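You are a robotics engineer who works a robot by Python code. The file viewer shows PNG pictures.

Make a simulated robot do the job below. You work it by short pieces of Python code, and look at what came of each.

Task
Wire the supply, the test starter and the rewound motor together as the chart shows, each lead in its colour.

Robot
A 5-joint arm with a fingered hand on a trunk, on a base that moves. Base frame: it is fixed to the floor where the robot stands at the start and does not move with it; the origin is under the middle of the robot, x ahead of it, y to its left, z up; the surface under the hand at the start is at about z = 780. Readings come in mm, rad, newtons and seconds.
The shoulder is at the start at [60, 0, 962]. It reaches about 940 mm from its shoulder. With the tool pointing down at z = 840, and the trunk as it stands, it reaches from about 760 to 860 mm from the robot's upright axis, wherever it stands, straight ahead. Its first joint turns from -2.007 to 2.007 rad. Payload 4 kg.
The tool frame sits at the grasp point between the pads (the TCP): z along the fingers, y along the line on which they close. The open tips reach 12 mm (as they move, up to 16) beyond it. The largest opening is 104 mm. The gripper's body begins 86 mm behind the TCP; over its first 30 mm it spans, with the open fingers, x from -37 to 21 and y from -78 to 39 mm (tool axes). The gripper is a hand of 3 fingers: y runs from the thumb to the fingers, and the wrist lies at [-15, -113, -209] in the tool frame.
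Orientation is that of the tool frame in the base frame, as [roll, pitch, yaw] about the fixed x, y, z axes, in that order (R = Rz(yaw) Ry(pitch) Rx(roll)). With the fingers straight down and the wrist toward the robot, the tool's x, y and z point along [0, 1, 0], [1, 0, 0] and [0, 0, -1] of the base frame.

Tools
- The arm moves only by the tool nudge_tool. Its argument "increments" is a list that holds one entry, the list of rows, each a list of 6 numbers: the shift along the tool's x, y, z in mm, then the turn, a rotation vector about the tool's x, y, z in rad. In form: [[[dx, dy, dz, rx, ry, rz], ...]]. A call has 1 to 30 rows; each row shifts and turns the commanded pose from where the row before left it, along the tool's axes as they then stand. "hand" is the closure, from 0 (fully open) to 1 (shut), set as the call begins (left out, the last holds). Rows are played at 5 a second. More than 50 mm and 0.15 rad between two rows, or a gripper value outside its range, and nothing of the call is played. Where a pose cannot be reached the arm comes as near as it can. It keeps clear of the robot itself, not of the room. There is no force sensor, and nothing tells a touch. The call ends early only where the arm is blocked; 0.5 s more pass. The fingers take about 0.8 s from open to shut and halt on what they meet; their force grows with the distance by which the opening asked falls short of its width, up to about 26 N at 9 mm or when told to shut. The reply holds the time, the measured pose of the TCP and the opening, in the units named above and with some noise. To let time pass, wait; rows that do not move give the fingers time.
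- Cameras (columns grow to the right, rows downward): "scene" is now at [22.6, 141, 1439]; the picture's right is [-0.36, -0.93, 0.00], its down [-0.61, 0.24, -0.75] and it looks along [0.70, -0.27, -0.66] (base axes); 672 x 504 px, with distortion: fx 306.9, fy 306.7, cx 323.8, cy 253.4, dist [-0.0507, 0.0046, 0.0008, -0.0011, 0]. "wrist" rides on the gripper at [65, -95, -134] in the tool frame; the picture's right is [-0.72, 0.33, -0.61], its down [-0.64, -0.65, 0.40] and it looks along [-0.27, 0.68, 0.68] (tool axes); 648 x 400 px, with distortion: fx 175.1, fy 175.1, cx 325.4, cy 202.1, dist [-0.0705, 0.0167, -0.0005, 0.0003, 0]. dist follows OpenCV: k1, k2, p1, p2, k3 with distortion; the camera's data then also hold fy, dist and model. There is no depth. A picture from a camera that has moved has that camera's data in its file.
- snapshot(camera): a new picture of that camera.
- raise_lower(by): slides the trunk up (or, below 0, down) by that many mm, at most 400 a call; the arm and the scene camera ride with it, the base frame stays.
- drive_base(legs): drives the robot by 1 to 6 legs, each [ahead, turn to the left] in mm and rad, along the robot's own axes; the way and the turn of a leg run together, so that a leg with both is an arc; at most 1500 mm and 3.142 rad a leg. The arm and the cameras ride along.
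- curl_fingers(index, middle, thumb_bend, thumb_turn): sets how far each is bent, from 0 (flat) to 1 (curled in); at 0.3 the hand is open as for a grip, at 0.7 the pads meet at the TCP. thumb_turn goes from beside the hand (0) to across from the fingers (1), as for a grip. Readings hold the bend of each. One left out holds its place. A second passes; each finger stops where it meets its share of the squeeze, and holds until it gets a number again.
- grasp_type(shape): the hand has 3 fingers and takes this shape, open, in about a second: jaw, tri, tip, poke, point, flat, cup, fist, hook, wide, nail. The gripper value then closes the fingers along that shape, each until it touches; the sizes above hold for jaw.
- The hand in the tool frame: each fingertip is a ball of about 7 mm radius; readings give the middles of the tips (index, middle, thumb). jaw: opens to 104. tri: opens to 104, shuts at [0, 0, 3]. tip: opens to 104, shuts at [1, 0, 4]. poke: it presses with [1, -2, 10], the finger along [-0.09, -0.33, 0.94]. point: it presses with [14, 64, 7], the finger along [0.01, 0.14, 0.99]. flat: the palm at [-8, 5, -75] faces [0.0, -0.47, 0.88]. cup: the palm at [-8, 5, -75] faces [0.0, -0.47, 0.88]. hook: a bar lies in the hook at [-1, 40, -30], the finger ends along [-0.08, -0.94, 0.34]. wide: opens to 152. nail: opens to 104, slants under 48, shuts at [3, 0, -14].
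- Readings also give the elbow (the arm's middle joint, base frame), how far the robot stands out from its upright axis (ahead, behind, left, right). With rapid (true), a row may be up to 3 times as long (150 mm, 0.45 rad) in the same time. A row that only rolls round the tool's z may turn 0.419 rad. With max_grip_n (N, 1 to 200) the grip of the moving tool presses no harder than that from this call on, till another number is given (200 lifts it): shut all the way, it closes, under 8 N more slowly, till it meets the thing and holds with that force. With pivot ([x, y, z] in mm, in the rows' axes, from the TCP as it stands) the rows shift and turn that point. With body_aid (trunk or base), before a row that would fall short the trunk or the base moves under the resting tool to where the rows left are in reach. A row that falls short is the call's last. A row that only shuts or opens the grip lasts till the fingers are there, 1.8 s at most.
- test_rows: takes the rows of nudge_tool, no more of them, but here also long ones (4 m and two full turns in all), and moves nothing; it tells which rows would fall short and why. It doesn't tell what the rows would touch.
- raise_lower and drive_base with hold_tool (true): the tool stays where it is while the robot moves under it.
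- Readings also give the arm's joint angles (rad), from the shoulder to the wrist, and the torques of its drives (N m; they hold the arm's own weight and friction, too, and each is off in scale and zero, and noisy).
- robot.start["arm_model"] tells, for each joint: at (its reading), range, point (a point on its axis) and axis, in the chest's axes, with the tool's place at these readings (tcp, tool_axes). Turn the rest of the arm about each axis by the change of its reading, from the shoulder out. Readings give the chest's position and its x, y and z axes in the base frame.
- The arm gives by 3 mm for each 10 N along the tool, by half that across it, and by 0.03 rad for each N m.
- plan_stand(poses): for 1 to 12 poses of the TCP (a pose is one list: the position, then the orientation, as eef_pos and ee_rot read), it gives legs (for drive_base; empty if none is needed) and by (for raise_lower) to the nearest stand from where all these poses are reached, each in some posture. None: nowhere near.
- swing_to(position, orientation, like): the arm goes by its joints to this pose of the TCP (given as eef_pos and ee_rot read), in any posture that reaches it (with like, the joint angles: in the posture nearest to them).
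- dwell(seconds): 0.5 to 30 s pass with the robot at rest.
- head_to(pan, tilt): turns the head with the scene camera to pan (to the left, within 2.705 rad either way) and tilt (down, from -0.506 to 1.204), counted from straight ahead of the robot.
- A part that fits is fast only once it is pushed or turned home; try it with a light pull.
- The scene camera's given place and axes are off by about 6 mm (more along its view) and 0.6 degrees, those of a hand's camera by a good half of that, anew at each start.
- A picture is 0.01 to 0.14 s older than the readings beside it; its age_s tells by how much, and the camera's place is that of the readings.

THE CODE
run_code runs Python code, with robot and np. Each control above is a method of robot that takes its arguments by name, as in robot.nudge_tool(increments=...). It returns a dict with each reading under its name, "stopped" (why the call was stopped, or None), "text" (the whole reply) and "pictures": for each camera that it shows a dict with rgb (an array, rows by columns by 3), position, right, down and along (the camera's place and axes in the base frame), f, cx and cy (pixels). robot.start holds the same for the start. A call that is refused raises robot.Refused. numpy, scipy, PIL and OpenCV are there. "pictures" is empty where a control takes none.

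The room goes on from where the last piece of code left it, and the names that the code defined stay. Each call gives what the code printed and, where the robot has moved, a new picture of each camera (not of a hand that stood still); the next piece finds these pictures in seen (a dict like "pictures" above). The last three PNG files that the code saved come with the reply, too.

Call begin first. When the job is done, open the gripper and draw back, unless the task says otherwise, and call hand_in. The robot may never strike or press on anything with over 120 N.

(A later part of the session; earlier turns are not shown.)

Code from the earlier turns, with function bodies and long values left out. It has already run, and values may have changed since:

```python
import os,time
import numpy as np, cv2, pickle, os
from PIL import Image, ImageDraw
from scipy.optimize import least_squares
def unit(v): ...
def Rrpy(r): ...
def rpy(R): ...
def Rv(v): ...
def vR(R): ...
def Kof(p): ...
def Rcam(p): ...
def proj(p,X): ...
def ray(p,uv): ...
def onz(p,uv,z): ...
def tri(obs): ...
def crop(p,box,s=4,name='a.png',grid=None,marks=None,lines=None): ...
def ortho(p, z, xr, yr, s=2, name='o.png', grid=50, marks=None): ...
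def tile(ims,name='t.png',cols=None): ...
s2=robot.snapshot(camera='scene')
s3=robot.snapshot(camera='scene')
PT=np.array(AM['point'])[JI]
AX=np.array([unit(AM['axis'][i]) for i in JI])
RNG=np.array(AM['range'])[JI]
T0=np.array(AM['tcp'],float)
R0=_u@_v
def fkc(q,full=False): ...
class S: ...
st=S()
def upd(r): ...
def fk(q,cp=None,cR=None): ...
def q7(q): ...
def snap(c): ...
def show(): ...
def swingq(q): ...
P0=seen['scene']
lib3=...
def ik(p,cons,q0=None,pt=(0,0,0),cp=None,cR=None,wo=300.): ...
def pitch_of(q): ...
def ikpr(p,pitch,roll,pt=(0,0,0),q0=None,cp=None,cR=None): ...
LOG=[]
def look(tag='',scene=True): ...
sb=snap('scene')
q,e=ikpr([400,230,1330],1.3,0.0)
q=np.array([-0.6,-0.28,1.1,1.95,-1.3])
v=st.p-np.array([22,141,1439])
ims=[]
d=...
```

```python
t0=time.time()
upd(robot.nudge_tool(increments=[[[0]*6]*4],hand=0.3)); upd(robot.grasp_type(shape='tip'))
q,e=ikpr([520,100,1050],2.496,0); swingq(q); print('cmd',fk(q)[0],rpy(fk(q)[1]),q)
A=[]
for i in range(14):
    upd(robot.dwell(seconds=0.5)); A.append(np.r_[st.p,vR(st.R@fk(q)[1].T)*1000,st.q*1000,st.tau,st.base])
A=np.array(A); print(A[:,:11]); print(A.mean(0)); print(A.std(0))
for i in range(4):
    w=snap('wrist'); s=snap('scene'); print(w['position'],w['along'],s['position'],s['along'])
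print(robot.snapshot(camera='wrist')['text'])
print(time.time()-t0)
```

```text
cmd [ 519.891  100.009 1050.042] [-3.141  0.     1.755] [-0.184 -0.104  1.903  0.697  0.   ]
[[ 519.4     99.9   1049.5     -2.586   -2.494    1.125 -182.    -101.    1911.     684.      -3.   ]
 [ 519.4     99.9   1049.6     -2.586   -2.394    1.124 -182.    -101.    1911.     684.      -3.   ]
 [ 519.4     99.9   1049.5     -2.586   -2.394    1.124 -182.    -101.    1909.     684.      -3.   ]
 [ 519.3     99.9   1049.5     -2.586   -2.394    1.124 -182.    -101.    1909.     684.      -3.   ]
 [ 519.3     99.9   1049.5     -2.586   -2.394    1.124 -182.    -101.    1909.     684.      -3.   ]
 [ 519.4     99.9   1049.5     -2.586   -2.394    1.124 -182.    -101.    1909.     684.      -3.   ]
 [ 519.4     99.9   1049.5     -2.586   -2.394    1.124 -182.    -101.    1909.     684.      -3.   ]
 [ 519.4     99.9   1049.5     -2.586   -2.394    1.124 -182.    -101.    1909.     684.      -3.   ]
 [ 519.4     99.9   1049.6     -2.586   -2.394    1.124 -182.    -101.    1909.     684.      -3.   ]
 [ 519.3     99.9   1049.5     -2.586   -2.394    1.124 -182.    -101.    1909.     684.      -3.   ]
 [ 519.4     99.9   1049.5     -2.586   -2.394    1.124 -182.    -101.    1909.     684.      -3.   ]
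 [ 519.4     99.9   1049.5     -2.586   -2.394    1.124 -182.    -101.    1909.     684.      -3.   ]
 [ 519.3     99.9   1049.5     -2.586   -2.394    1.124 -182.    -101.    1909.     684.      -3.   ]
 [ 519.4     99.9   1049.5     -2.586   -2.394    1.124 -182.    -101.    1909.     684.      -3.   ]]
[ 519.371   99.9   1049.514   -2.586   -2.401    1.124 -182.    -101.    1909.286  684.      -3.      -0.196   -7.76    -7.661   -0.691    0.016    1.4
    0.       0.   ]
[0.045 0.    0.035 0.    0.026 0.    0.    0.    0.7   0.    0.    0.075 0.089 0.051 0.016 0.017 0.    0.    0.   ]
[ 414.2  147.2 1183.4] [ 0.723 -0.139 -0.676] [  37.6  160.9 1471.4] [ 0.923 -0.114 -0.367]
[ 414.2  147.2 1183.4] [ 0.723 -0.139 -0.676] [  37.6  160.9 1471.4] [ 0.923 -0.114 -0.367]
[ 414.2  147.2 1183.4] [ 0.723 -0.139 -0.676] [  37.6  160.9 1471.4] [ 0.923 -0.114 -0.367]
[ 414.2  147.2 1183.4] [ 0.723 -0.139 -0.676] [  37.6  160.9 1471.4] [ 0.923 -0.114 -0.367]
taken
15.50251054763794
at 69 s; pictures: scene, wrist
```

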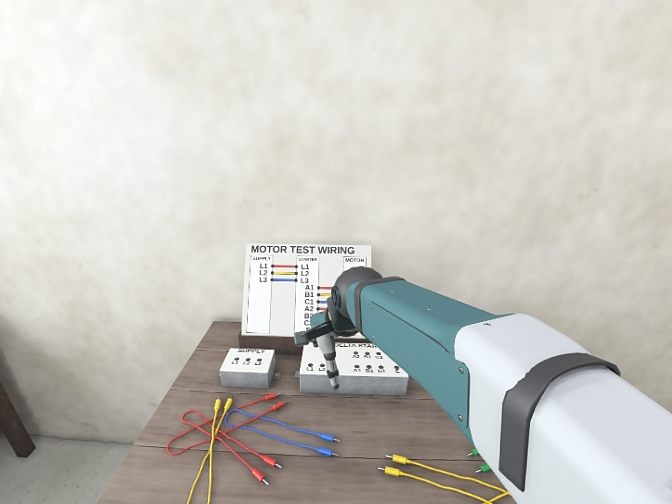

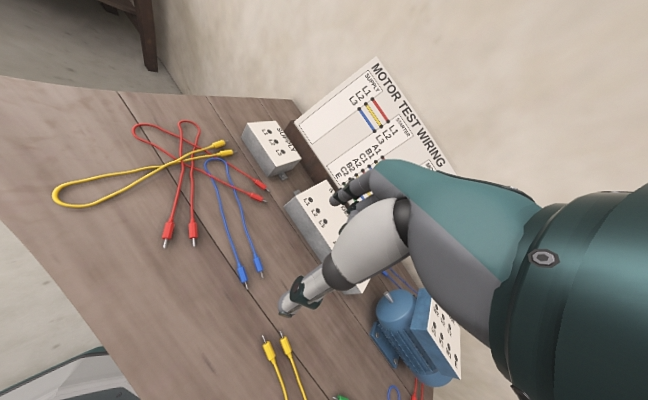

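```python
upd(robot.head_to(pan=0,tilt=0.75))
SV=[]
def view(p,pitch,roll,tag):
    q,e=ikpr(p,pitch,roll)
    if e>1: print('unreach',tag,q,e); return None
    swingq(q); upd(robot.dwell(seconds=0.5)); d=look(tag); SV.append(d); show(); return d
view([740,170,930],2.6,0,'sup1')
view([740,0,930],2.6,0,'st1')
view([730,-130,930],2.6,0,'st2')
view([600,-150,1080],2.6,0,'mid')
view([660,-400,1060],2.5,0,'mot1')
tile([Image.fromarray(d['w']['rgb']) for d in SV],'t.png',2)
```

```text
t 73.3 p [740.1 169.6 930.3] rpy [-3.038  0.     1.796] q [-0.223  0.735  1.058  0.806  0.   ] w 98.3 base [ 1.4 -0.   0. ] cz 964.6 stopped None
t 75.1 p [739.3   0.9 929.9] rpy [-3.039  0.001  1.546] q [0.023 0.656 1.192 0.75  0.   ] w 98.3 base [ 1.4 -0.   0. ] cz 964.6 stopped None
t 76.7 p [ 728.2 -129.8  930.2] rpy [-3.036  0.002  1.36 ] q [ 0.213  0.667  1.173  0.761 -0.002] w 98.3 base [ 1.4 -0.   0. ] cz 964.6 stopped None
t 78.7 p [ 599.5 -150.8 1079.3] rpy [-3.041  0.002  1.281] q [ 0.298  0.225  1.415  0.955 -0.007] w 98.3 base [ 1.4 -0.   0. ] cz 964.6 stopped None
t 80.9 p [ 659.5 -400.2 1060.3] rpy [-3.14   0.001  0.963] q [ 0.609  0.764  0.67   1.063 -0.003] w 98.3 base [ 1.4 -0.   0. ] cz 964.6 stopped None
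at 81 s; pictures: scene, wrist, t.png
```

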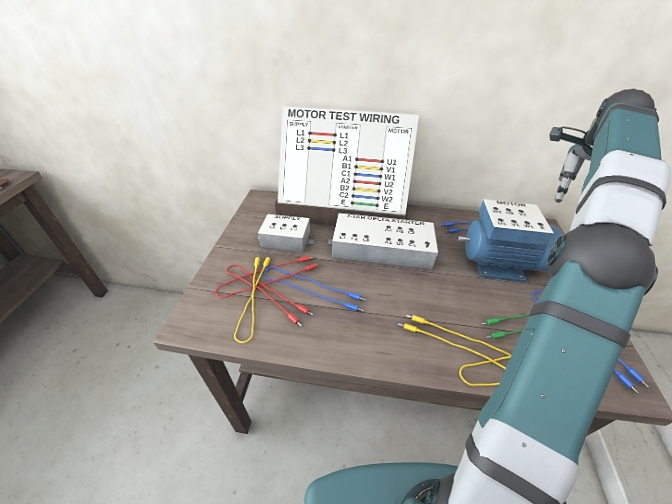

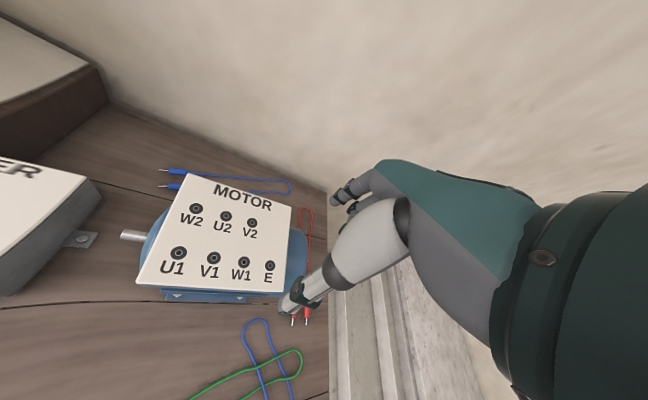

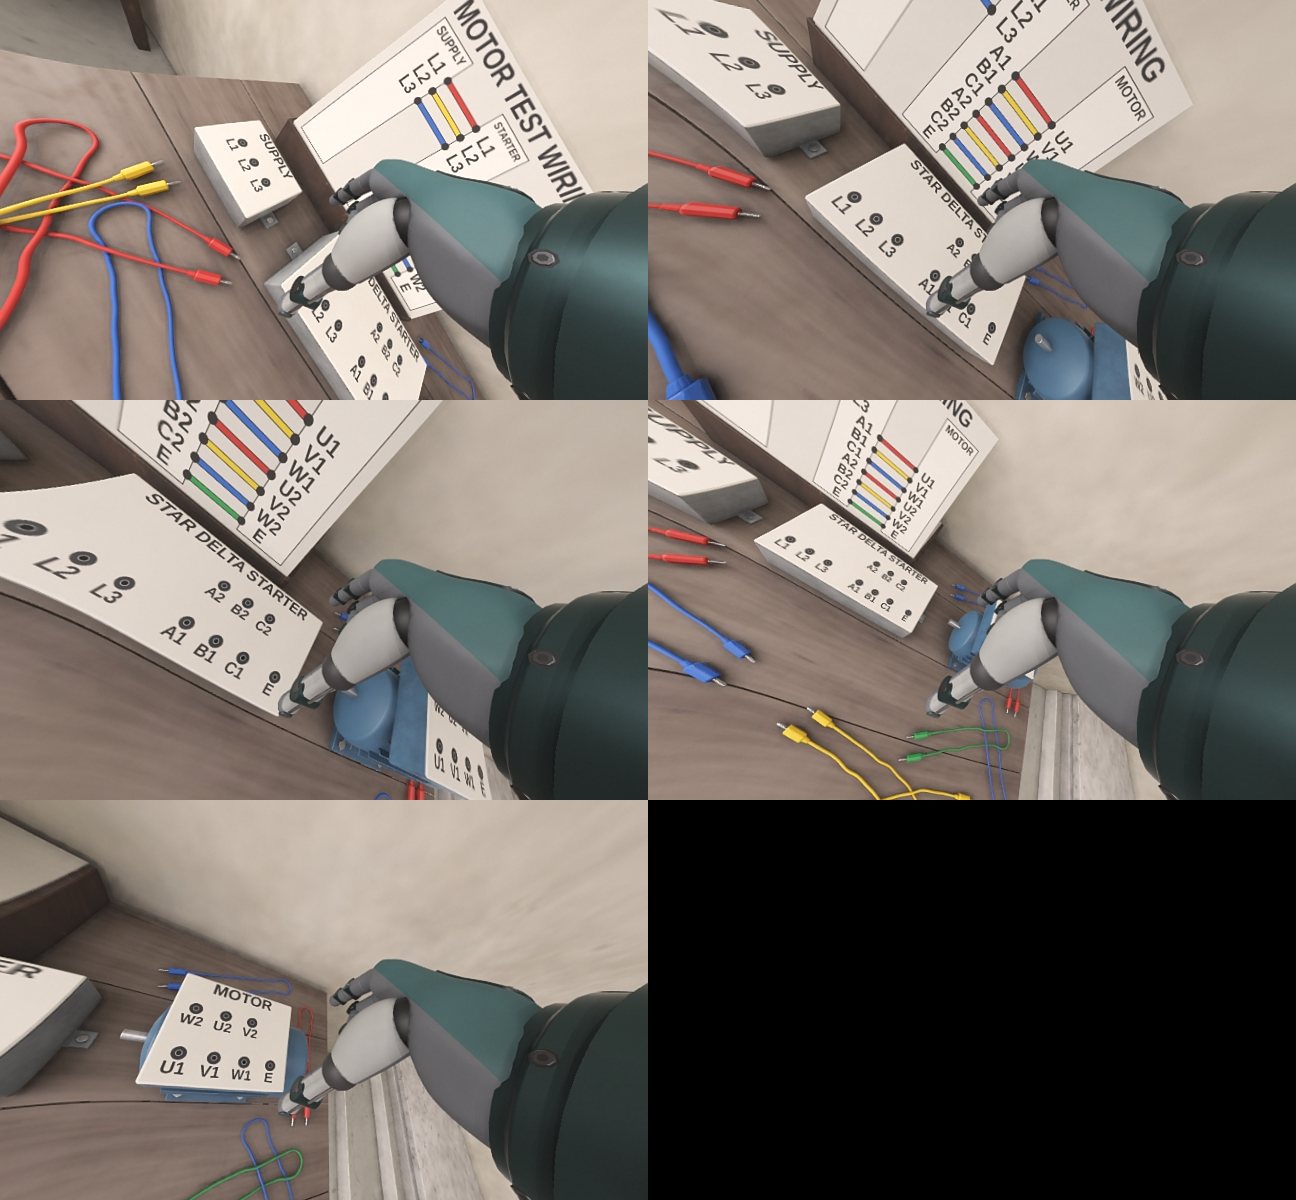

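```python
W=[d['w'] for d in SV]
obs={
 'sL1':[(W[0],(242,143)),(W[1],(714-648,31)),(P0,(171,228.5))],
 'sL3':[(W[0],(265,182)),(W[1],(777-648,90)),(P0,(195,226))],
 'tL1':[(W[1],(854-648,197)),(W[2],(27,127)),(W[3],(791-648,139)),(P0,(248,222))],
 'tL3':[(W[0],(338,325)),(W[1],(898-648,239)),(W[2],(124,183)),(W[3],(828-648,162))],
 'A1':[(W[0],(362,361)),(W[1],(935-648,275)),(W[2],(187,222)),(W[3],(859-648,182))],
 'A2':[(W[0],(379,327)),(W[1],(960-648,242)),(W[2],(224,186)),(W[3],(876-648,164))],
 'C2':[(W[0],(399,359)),(W[2],(270,219)),(W[3],(903-648,182))],
 'tE':[(W[1],(992-648,328)),(W[2],(275,277)),(W[3],(908-648,213))],
 'U1':[(W[4],(179,253)),(W[2],(440,346)),(P0,(389.5,177))],
 'mE':[(W[4],(270,266)),(W[2],(481,372)),(P0,(423,173.5))],
 'W2':[(W[4],(196,208)),(P0,(383,167.5))],
}
for k,o in obs.items():
    X,e=tri(o); print(k,X,[x.tolist() for x in e])
tile([crop(W[2],(60,135,150,205),8,None),crop(W[4],(155,225,245,295),8,None)])
```

```text
sL1 [790.306 327.477 849.13 ] [[0.8, -1.6], [-3.9, -4.9], [1.5, 1.3]]
sL3 [779.025 261.188 848.845] [[1.0, -1.1], [-2.4, -2.9], [1.2, 1.0]]
tL1 [728.687 113.332 861.217] [[0.7, -1.3], [-7.3, -3.1], [0.4, -0.0], [0.9, 0.7]]
tL3 [717.34   47.664 858.384] [[1.0, -0.8], [-0.8, -0.0], [-1.5, -0.7], [0.6, 1.0]]
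A1 [706.516 -14.4   859.222] [[0.5, -0.6], [-0.2, -0.1], [-2.1, 0.0], [0.9, 0.5]]
A2 [761.224 -24.001 858.673] [[0.8, -0.4], [-0.9, 0.1], [-1.3, -0.3], [0.9, 0.5]]
C2 [749.896 -89.171 858.765] [[0.5, -0.3], [-1.9, -0.4], [0.8, 0.5]]
tE [ 686.965 -123.137  860.408] [[0.0, -0.2], [-1.1, 0.6], [0.6, -0.2]]
U1 [ 662.496 -288.395  963.559] [[0.4, 0.3], [1.5, -0.2], [-0.3, 0.5]]
mE [ 645.314 -387.005  964.249] [[1.0, -0.0], [1.6, 0.5], [-0.6, 0.7]]
W2 [ 714.091 -296.239  965.198] [[-0.2, -0.2], [0.1, 0.0]]
at 81 s; pictures: t.png
```

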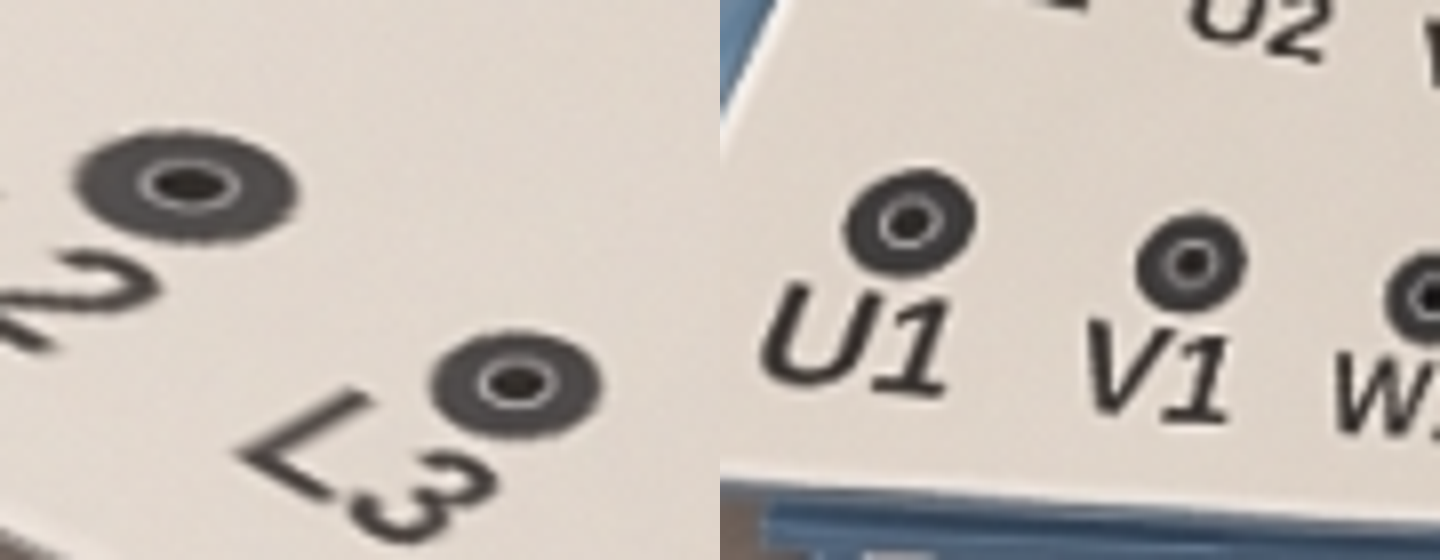

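```python
view([640,-300,1060],2.3,0.5,'m2')
view([640,-300,1060],2.3,-0.6,'m3')
view([650,-150,1050],2.5,-1.2,'m4')
view([680,0,950],2.5,-1.2,'s3')
view([680,0,930],2.3,-0.6,'s4')
view([680,0,930],2.3,0.6,'s5')
view([700,0,930],2.5,1.3,'s6')
view([700,250,920],2.3,0.7,'s7')
view([700,250,920],2.3,-0.7,'s8')
view([720,220,920],2.6,0,'s9')
view([600,100,1000],2.9,0,'s10')
view([600,-100,1080],2.0,0,'s11')
tile([Image.fromarray(d['w']['rgb']).resize((432,267)) for d in SV[5:]],'t.png',3)
```

```text
t 83.2 p [ 639.2 -300.1 1059.4] rpy [ 3.011 -0.368  0.697] q [0.524 0.307 1.489 0.503 0.501] w 98.3 base [ 1.4 -0.   0. ] cz 964.6 stopped None
t 85.5 p [ 639.6 -300.7 1060.2] rpy [3.048 0.434 1.536] q [ 0.466  0.337  1.415  0.55  -0.602] w 98.3 base [ 1.4 -0.   0. ] cz 964.6 stopped None
t 87.4 p [ 649.5 -150.4 1049.6] rpy [-2.759  0.591  2.489] q [ 0.204  0.291  1.452  0.757 -1.203] w 98.3 base [ 1.4 -0.   0. ] cz 964.6 stopped None
t 89.6 p [680.5  -0.1 948.7] rpy [-2.759  0.594  2.739] q [-0.045  0.382  1.614  0.503 -1.203] w 98.3 base [ 1.4 -0.   0. ] cz 964.6 stopped None
t 91.4 p [680.    2.  929.5] rpy [3.041 0.434 2.014] q [-0.014  0.346  1.785  0.169 -0.599] w 98.3 base [ 1.4 -0.   0. ] cz 964.6 stopped None
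t 94.1 p [679.5   1.5 931. ] rpy [ 3.041 -0.431  1.094] q [0.051 0.328 1.85  0.122 0.597] w 98.3 base [ 1.4 -0.   0. ] cz 964.6 stopped None
t 96.0 p [700.9  -0.4 929.6] rpy [-2.694 -0.611  0.276] q [0.059 0.408 1.689 0.405 1.299] w 98.3 base [ 1.4 -0.   0. ] cz 964.6 stopped None
t 97.8 p [700.5 249.9 920.4] rpy [ 3.077 -0.502  1.384] q [-0.323  0.515  1.602  0.182  0.7  ] w 98.3 base [ 1.4 -0.   0. ] cz 964.6 stopped None
t 100.3 p [700.4 249.9 920.5] rpy [3.078 0.501 2.471] q [-0.389  0.534  1.525  0.241 -0.702] w 98.3 base [ 1.4 -0.   0. ] cz 964.6 stopped None
t 102.2 p [720.5 220.8 920.1] rpy [-3.035  0.001  1.87 ] q [-0.3    0.721  1.11   0.771  0.   ] w 98.3 base [ 1.4 -0.   0. ] cz 964.6 stopped None
t 103.9 p [ 600.4   99.6 1000.4] rpy [-2.739  0.     1.726] q [-0.155  0.415  1.326  1.157  0.   ] w 98.3 base [ 1.4 -0.   0. ] cz 964.6 stopped None
t 106.3 p [ 599.6 -100.7 1079.3] rpy [ 2.649 -0.001  1.361] q [ 0.211 -0.091  2.037  0.056  0.002] w 98.3 base [ 1.4 -0.   0. ] cz 964.6 stopped None
at 106 s; pictures: scene, wrist, t.png
```

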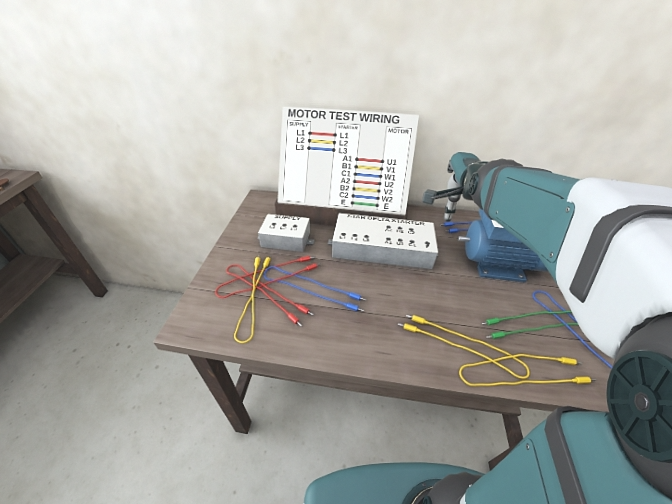

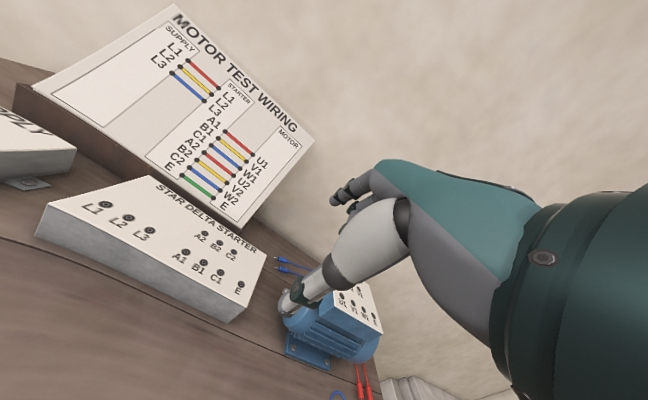

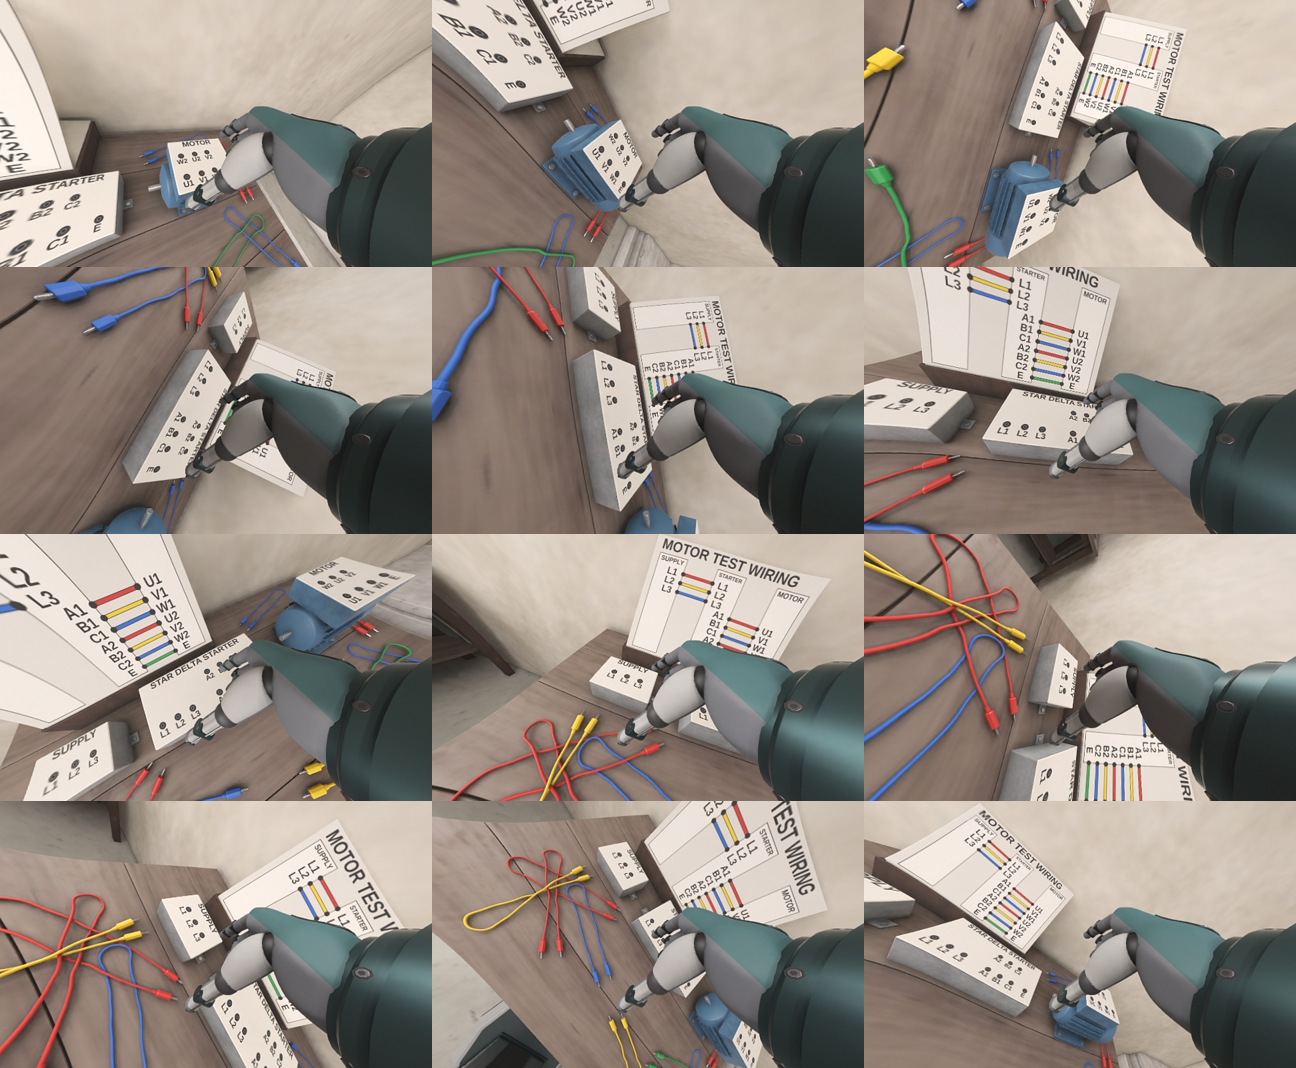

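```python
lib4 = r'''
def rectify(p,X,h=16,s=4):
    g=(np.arange(2*h*s+1)-h*s)/s; A,B=np.meshgrid(g,g,indexing='ij')
    P=np.stack([X[0]+A,X[1]+B,np.full_like(A,X[2])],-1)
    c=(P-p['position'])@Rcam(p)
    if c[...,2].min()<=0 or (np.hypot(c[...,0],c[...,1])/c[...,2]).max()>2.6: return None
    uv=proj(p,P).astype(np.float32); H,Wd=p['rgb'].shape[:2]
    if uv.min()<0 or uv[...,0].max()>Wd-1 or uv[...,1].max()>H-1: return None
    return cv2.remap(p['rgb'].astype(np.float32).mean(2),uv[...,0],uv[...,1],cv2.INTER_CUBIC)
_g=(np.arange(81)-40)/4; _r=np.hypot(*np.meshgrid(_g,_g))
TPL=cv2.GaussianBlur((_r>7.5).astype(np.float32),(0,0),3); TMASK=(_r<9.8).astype(np.float32)
def find_socket(p,X,h=18):
    I=rectify(p,X,h)
    if I is None: return None,0
    C=cv2.matchTemplate(I,TPL,cv2.TM_CCOEFF_NORMED,mask=TMASK); C=np.nan_to_num(C,nan=0,posinf=0,neginf=0)
    i,j=np.unravel_index(C.argmax(),C.shape)
    if min(i,j)==0 or i==C.shape[0]-1 or j==C.shape[1]-1: return None,0
    di=.5*(C[i-1,j]-C[i+1,j])/(C[i-1,j]-2*C[i,j]+C[i+1,j]); dj=.5*(C[i,j-1]-C[i,j+1])/(C[i,j-1]-2*C[i,j]+C[i,j+1])
    Y=np.array([X[0]+(i+di+40)/4-h,X[1]+(j+dj+40)/4-h,X[2]])
    return proj(p,Y),C[i,j]
def corr(p,c):
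    q=dict(p); R=Rcam(p); R2=R@Rv(c[3:6]); q['position']=p['position']+R@c[:3]
    q['right'],q['down'],q['along']=R2.T; return q
'''
open('lib4.py','w').write(lib4); exec(lib4)
SK={k:tri(o)[0] for k,o in obs.items()}
SK['sL2']=(SK['sL1']+SK['sL3'])/2; SK['tL2']=(SK['tL1']+SK['tL3'])/2; SK['B2']=(SK['A2']+SK['C2'])/2
dv=(SK['C2']-SK['A2'])/2; SK['B1']=SK['A1']+dv; SK['C1']=SK['A1']+2*dv
dv=(SK['mE']-SK['U1'])/3; SK['V1']=SK['U1']+dv; SK['W1']=SK['U1']+2*dv; SK['U2']=SK['W2']+dv; SK['V2']=SK['W2']+2*dv
names=list(SK); cw=np.zeros(6)
for it in range(3):
    O=[]
    for i,d in enumerate(SV):
        for k in names:
            uv,c=find_socket(corr(d['w'],cw),SK[k])
            if c>0.85: O.append((i,names.index(k),uv,c))
    def res(x,det=False):
        c=x[:6]; X=x[6:6+60].reshape(-1,3); E=x[66:].reshape(-1,6); cams=[corr(corr(d['w'],c),E[i]) for i,d in enumerate(SV)]
        out=[]
        for i in range(len(SV)):
            o=[a for a in O if a[0]==i]
            if o: out.append((proj(cams[i],X[[a[1] for a in o]])-np.array([a[2] for a in o])).ravel())
        r=np.concatenate(out)
        if det: return r
        return np.r_[r/0.2,(E/np.array([.4,.4,.4,.002,.002,.002])).ravel(),c/np.array([4,4,4,.007,.007,.007])]
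    x0=np.r_[cw,np.concatenate([SK[k] for k in names]),np.zeros(6*len(SV))]
    s=least_squares(res,x0,loss='soft_l1',x_scale='jac',max_nfev=25)
    cw=s.x[:6]; SK={k:s.x[6+3*i:9+3*i] for i,k in enumerate(names)}
    r=res(s.x,True); print(len(O),'rms',r.std(),np.median(abs(r)),cw[:3],cw[3:]*1000)
E=s.x[66:].reshape(-1,6); print(E[:,:3].std(0),E[:,3:].std(0)*1000)
for k in sorted(SK): print(k,SK[k],sum(1 for o in O if names[o[1]]==k))
```

```text
141 rms 0.055688156505080744 0.033328119647961785 [ 2.343 -1.228  6.688] [-1.259 -0.151  0.89 ]
171 rms 0.05419383407653024 0.03456408164822733 [ 2.662 -1.163  6.247] [-1.659 -0.384  1.374]
172 rms 0.05434256997972253 0.03510763448185372 [ 2.653 -1.175  6.248] [-1.683 -0.35   1.358]
[0.256 0.163 0.665] [1.27  1.114 0.949]
A1 [712.344 -18.367 852.33 ] 10
A2 [768.435 -27.973 852.272] 12
B1 [706.499 -51.777 852.511] 6
B2 [762.61  -61.445 852.252] 11
C1 [700.569 -85.135 852.747] 8
C2 [756.732 -94.795 852.45 ] 8
U1 [ 666.574 -292.643  957.17 ] 8
U2 [ 712.752 -334.961  957.168] 4
V1 [ 660.755 -326.027  957.191] 8
V2 [ 706.953 -368.269  957.192] 7
W1 [ 654.884 -359.259  957.244] 7
W2 [ 718.621 -301.696  957.163] 5
mE [ 649.134 -392.606  957.284] 6
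sL1 [797.961 325.874 841.561] 8
sL2 [792.105 292.306 841.685] 10
sL3 [786.32  258.831 841.71 ] 10
tE [ 693.329 -128.296  852.529] 10
tL1 [735.005 111.439 852.044] 12
tL2 [729.136  78.013 852.148] 11
tL3 [723.355  44.553 852.156] 11
at 106 s; pictures: none, as the robot has not moved
```

```python
CW=cw.copy()
WC=[corr(corr(d['w'],CW),E[i]) for i,d in enumerate(SV)]
tile([crop(WC[16],(0,0,400,400),2,None,grid=20),crop(WC[10],(0,0,400,400),2,None,grid=20)])
```

```text
at 106 s; pictures: t.png
```

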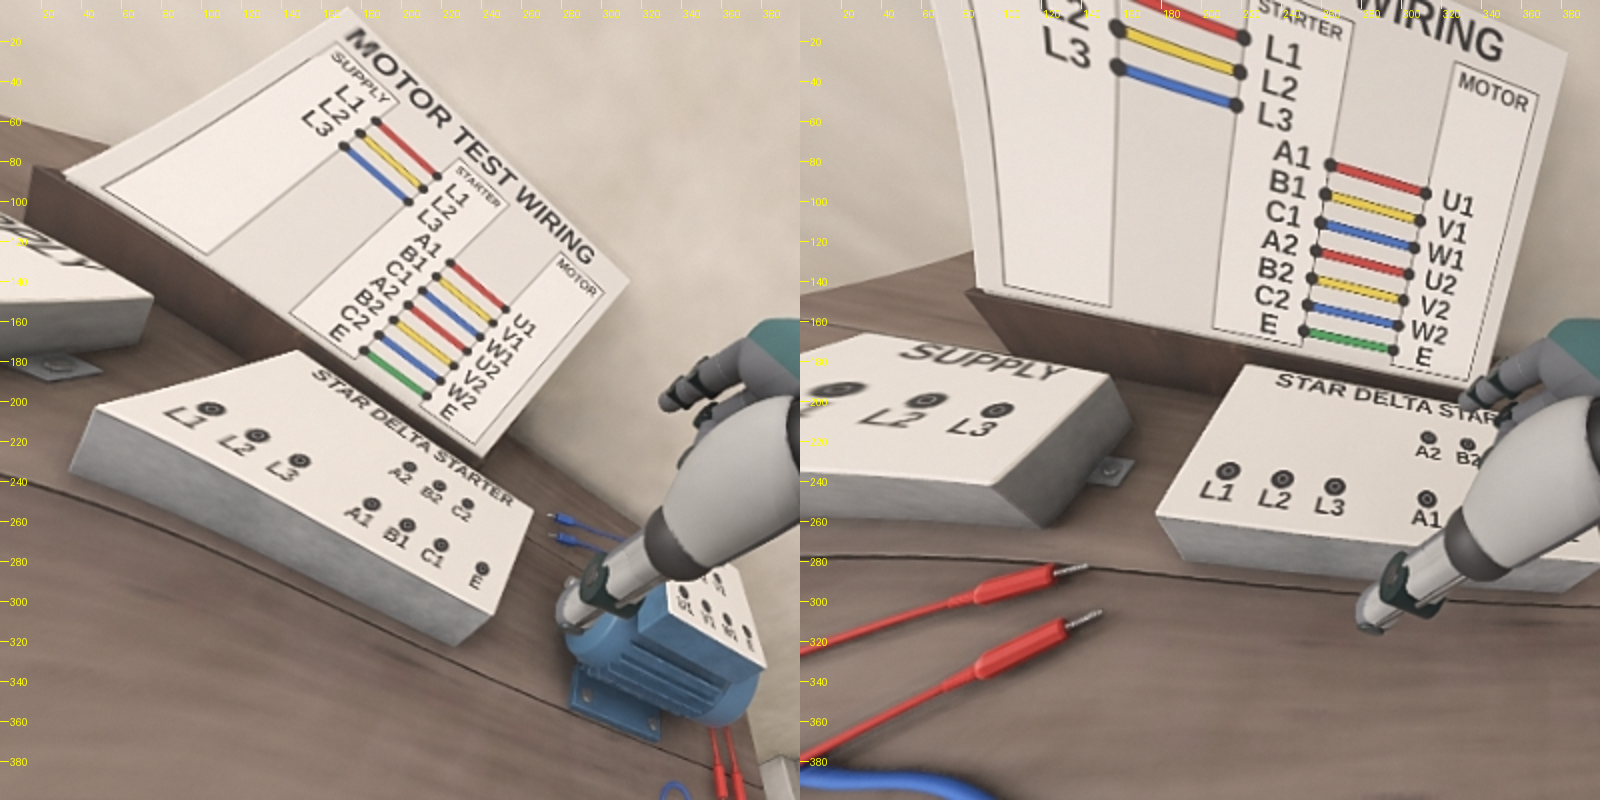

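```python
a,b=WC[16],WC[10]
def T2(u,v): 
    X,e=tri([(a,((u[0])/2-.5,u[1]/2-.5)),(b,((v[0]-800)/2-.5,v[1]/2-.5))]); print(X,e); return X
C=[T2((344,146),(1118,67)),T2((409,202),(1237,105)),T2((437,176),(1244,38)),T2((451,263),(1330,165)),T2((506,309),(1426,193)),T2((364,350),(1304,331)),T2((427,396),(1393,351)),T2((103,188),(1004,285)),T2((632,281),(1568,52))]
print('box'); T2((70,471),(1183,558)); T2((95,406),(1156,513)); T2((297,350),(1245,364)); T2((457,647),(1563,593)); T2((153,297),(1110,375)); T2((62,178),(977,288))
C=np.array(C); c0=C.mean(0); n=np.linalg.svd(C-c0)[2][2]; n*=np.sign(n[2]); print(c0,n,(C-c0)@n)
dv=SK['tE']-SK['tL1']; print(np.degrees(np.arctan2(dv[1],dv[0]))+90)
```

```text
[ 971.574  216.945 1012.665] [array([0.2, 0.2]), array([-0.4, -0.2])]
[ 955.709  137.034 1013.283] [array([0.1, 0.1]), array([-0.2, -0.2])]
[ 978.416  133.859 1052.372] [array([0.2, 0.3]), array([-0.5, -0.4])]
[937.358  65.802 991.989] [array([0., 0.]), array([-0., -0.])]
[919.221 -12.912 993.64 ] [array([-0. ,  0.2]), array([-0.1, -0.3])]
[860.505  76.382 878.771] [array([-0.1,  0.1]), array([-0. , -0.1])]
[851.68   -1.084 874.743] [array([-0.1,  0.2]), array([ 0. , -0.3])]
[895.081 302.148 865.657] [array([-0.1,  0. ]), array([ 0. , -0.1])]
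[ 980.195 -117.816 1118.149] [array([-0., -0.]), array([0., 0.])]
box
[709.508 145.96  778.869] [array([-0.8, -0.1]), array([ 0.4, -0.1])]
[707.053 144.128 849.974] [array([0.4, 0.1]), array([-0.3,  0.1])]
[848.065 123.464 845.926] [array([ 0.1, -0.1]), array([-0. ,  0.1])]
[ 655.675 -150.17   782.346] [array([-0.5,  0.4]), array([ 0.2, -0.5])]
[846.944 228.72  822.897] [array([0.1, 0.1]), array([-0.1, -0.1])]
[866.783 296.011 877.12 ] [array([ 1.6, -0.2]), array([-0.4,  1. ])]
[927.749  88.929 977.919] [-0.844  0.139  0.518] [-1.106  1.456  2.124 -4.037  1.144  3.574 -1.873 -0.913 -0.368]
-9.86204212111339
at 106 s; pictures: none, as the robot has not moved
```

```python
lib5 = r'''
TA=np.radians(-9.86); RT=Rv([0,0,TA])
def toT(X): return np.array(X,float)@RT
def frT(U): return np.array(U,float)@RT.T
def gray(p):
    if '_g' not in p: p['_g']=p['rgb'].astype(np.float32).mean(2)
    return p['_g']
def patch(p,X,e1,e2,h,s,chk=True):
    g=(np.arange(2*h+1)-h)*s; A,B=np.meshgrid(g,g,indexing='ij')
    P=X+A[...,None]*e1+B[...,None]*e2
    c=(P-p['position'])@Rcam(p)
    if c[...,2].min()<=0 or (np.hypot(c[...,0],c[...,1])/c[...,2]).max()>2.6: return None,None
    uv=proj(p,P).astype(np.float32); H,Wd=p['rgb'].shape[:2]
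    if uv.min()<0 or uv[...,0].max()>Wd-1 or uv[...,1].max()>H-1: return None,None
    J=np.array([uv[h+1,h]-uv[h-1,h],uv[h,h+1]-uv[h,h-1]])/(2*s)
    return cv2.remap(gray(p),uv[...,0],uv[...,1],cv2.INTER_CUBIC),np.linalg.svd(J)[1]
def match(p,L,search=10):
    s=L['s']; h=L['T'].shape[0]//2; m=int(search/s)+1
    if (p['position']-L['X'])@np.cross(L['e1'],L['e2'])<=0: return None,0
    I,sv=patch(p,L['X'],L['e1'],L['e2'],h+m,s)
    if I is None or sv[1]<0.2: return None,0
    sg=np.sqrt(max((0.6/sv[1])**2*.5+(0.6/sv[0])**2*.5-L['sg']**2,0.01))/s
    C=cv2.matchTemplate(I,cv2.GaussianBlur(L['T'],(0,0),sg),cv2.TM_CCOEFF_NORMED)
    i,j=np.unravel_index(C.argmax(),C.shape)
    if min(i,j)==0 or i==C.shape[0]-1 or j==C.shape[1]-1: return None,0
    di=.5*(C[i-1,j]-C[i+1,j])/(C[i-1,j]-2*C[i,j]+C[i+1,j]); dj=.5*(C[i,j-1]-C[i,j+1])/(C[i,j-1]-2*C[i,j]+C[i,j+1])
    return proj(p,L['X']+(i+di-m)*s*L['e1']+(j+dj-m)*s*L['e2']),C[i,j]
HANDPOLY=np.array([[648,175],[540,190],[400,148],[365,150],[318,185],[300,235],[268,300],[275,325],[310,322],[350,300],[410,275],[440,320],[480,360],[490,400],[648,400]],np.int32)
def inhand(uv,m=0): return cv2.pointPolygonTest(HANDPOLY,(float(uv[0]),float(uv[1])),True)>-m
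'''
open('lib5.py','w').write(lib5); exec(lib5)
eU,eV=RT[:,0],RT[:,1]
def mkL(X,e1,e2,hmm,s,name):
    best=None
    for p in WC:
        I,sv=patch(p,X,e1,e2,int(hmm/s),s)
        if I is None or inhand(proj(p,X),hmm*sv[0]*1.3): continue
        if (p['position']-X)@np.cross(e1,e2)<=0: continue
        sc=sv[1]*min(1,(3*sv[1]/sv[0]))
        if np.median(I)<120: continue
        if best is None or sc>best[0]: best=(sc,I,p,sv)
    if best is None: return None
    return dict(X=np.array(X),e1=e1,e2=e2,T=best[1],s=s,sg=0.6/best[3][1]*.8,name=name,ref=best[2])
LM=[]
for k in SK: LM.append(mkL(SK[k]-eU*9,eU,eV,20,.5,k))
for k,off in (('sL1',(40,-15)),('sL3',(40,15)),('A2',(38,80)),('A2',(38,30)),('A2',(38,-20)),('A2',(38,-70)),('U2',(34,0)),('V2',(34,0))):
    LM.append(mkL(SK[k]+eU*off[0]+eV*off[1],eU,eV,18,.5,'txt'+k))
n=unit(n-(n@eV)*eV); eC=np.cross(eV,n); print(eC)
for up in (-110,-70,-30,10,50,90,130,165):
    for v in (200,160,120,80,40,0,-40,-80,-120,-160):
        L=mkL(c0+eC*up+eV*v,eC,eV,26,.7,'chart')
        if L is None: continue
        gx,gy=np.gradient(cv2.GaussianBlur(L['T'],(0,0),1.5)); ev=np.linalg.eigvalsh(np.cov([gx.ravel(),gy.ravel()]))
        if ev[0]>6: LM.append(L)
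for it in range(2):
  keep=[]
  for L in LM:
    if L is None: continue
    o=[]
    for p in WC:
        uv,c=match(p,L,8)
        if c>0.9: o.append((p,uv))
    if len(o)>=3:
        X,e=tri(o); er=np.abs(e).max(1); 
        if er.max()>.7 and (er<=.7).sum()>=3: o=[x for x,y in zip(o,er) if y<=.7]; X,e=tri(o)
        if L['name']=='chart' or L['name'].startswith('txt'):
            L['X']=X; L['T']=patch(L['ref'],X,L['e1'],L['e2'],L['T'].shape[0]//2,L['s'])[0]
        L['n']=len(o); L['e']=np.abs(e).max()
        if L['e']<.8 and L['T'] is not None: keep.append(L)
  LM=keep
  Cc=np.array([L['X'] for L in LM if L['name']=='chart']); c0=Cc.mean(0); n=np.linalg.svd(Cc-c0)[2][2]; n*=np.sign(n[2]); print(len(LM),len(Cc),c0,n,((Cc-c0)@n).std())
  eC=unit(np.cross(eV,n)); eV2=np.cross(n,eC)
  for L in LM:
    if L['name']=='chart':
        L['e1']=eC; L['e2']=eV2; L['X']=L['X']-n*((L['X']-c0)@n); L['T']=patch(L['ref'],L['X'],eC,eV2,L['T'].shape[0]//2,L['s'])[0]
  LM=[L for L in LM if L['T'] is not None]
print([(L['name'],L['n']) for L in LM if L['name']!='chart'])
# scene camera calibration
SC=[P0,s3['pictures']['scene'],sb,SV[4]['s'],SV[16]['s'],s2['pictures']['scene'],LOG[1]['s']]
cs=np.zeros(6)
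for it in range(3):
    O=[]
    for p in SC:
        pc=corr(p,cs); o=[(L['X'],)+match(pc,L,22 if it==0 else 8) for L in LM]; O.append([x for x in o if x[2]>.8])
    def res(c): return np.concatenate([(proj(corr(p,c),np.array([x[0] for x in o]))-np.array([x[1] for x in o])).ravel() for p,o in zip(SC,O) if o])
    s=least_squares(res,cs,loss='cauchy',f_scale=.3,x_scale=[1,1,1,.001,.001,.001]); cs=s.x; print([len(o) for o in O],np.median(abs(s.fun)),cs[:3],cs[3:]*1000)
for p,o in zip(SC,O):
    if o: r=proj(corr(p,cs),np.array([x[0] for x in o]))-np.array([x[1] for x in o]); print(np.median(r,0),np.median(abs(r-np.median(r,0)),0))
```

```text
[ 0.511 -0.089  0.855]
84 58 [ 948.829   85.074 1014.775] [-0.853  0.146  0.501] 0.4051436702476108
81 55 [ 946.985   92.255 1009.586] [-0.854  0.147  0.499] 0.3579223766983379
[('sL1', 6), ('sL3', 10), ('tL1', 9), ('tL3', 10), ('A1', 6), ('A2', 11), ('C2', 8), ('tE', 8), ('U1', 5), ('mE', 3), ('W2', 4), ('sL2', 7), ('tL2', 9), ('B2', 8), ('B1', 6), ('C1', 5), ('V1', 6), ('W1', 5), ('U2', 4), ('V2', 6), ('txtsL1', 10), ('txtsL3', 10), ('txtA2', 9), ('txtA2', 11), ('txtA2', 12), ('txtA2', 10)]
[65, 54, 20, 68, 65, 6, 39] 0.0722046609785707 [-1.841  2.121  8.463] [-1.782  5.486  1.1  ]
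[65, 55, 20, 69, 66, 6, 38] 0.07286575779659188 [-1.942  2.014  8.456] [-1.873  5.583  1.118]
[65, 55, 20, 69, 66, 6, 38] 0.0729648539532235 [-1.942  2.014  8.458] [-1.872  5.582  1.119]
[-0.083 -0.016] [0.081 0.066]
[0.017 0.016] [0.058 0.066]
[-0.048 -0.074] [0.047 0.053]
[0.023 0.052] [0.071 0.061]
[0.053 0.057] [0.06 0.06]
[ 0.083 -0.001] [0.046 0.026]
[-0.011 -0.087] [0.068 0.115]
at 106 s; pictures: none, as the robot has not moved
```

```python
CS=cs.copy()
pickle.dump(dict(CW=CW,CS=CS,SK=SK,LM=[{k:v for k,v in L.items() if k!='ref'} for L in LM]),open('cal.pkl','wb'))
def circ(p,X,r):
    d=unit(X-p['position']); a=unit(np.cross(d,[0,0,1.])); b=np.cross(d,a); t=np.linspace(0,2*np.pi,40)
    return proj(p,X+r*(np.cos(t)[:,None]*a+np.sin(t)[:,None]*b))
ims=[]
d=LOG[1]
for cam,c in (('w',CW),('s',CS)):
    p=corr(d[cam],c); X=d['p']+d['tips']@d['R'].T; u=proj(p,d['p'])
    ims.append(crop(p,(u[0]-40,u[1]-40,u[0]+40,u[1]+40),7,None,lines=[circ(p,x,7) for x in X]))
tile(ims,'a.png')
p=corr(LOG[0]['w'],CW)
tile([ortho(p,789,(440,560),(170,300),5,None,grid=10),ortho(WC[15],789,(440,560),(170,300),5,None,grid=10)],'t.png')
tile([ortho(WC[i],789,(640,740),(170,270),5,None,grid=10) for i in (0,10,13)],'b.png')
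```

```text
at 106 s; pictures: a.png, t.png, b.png
```

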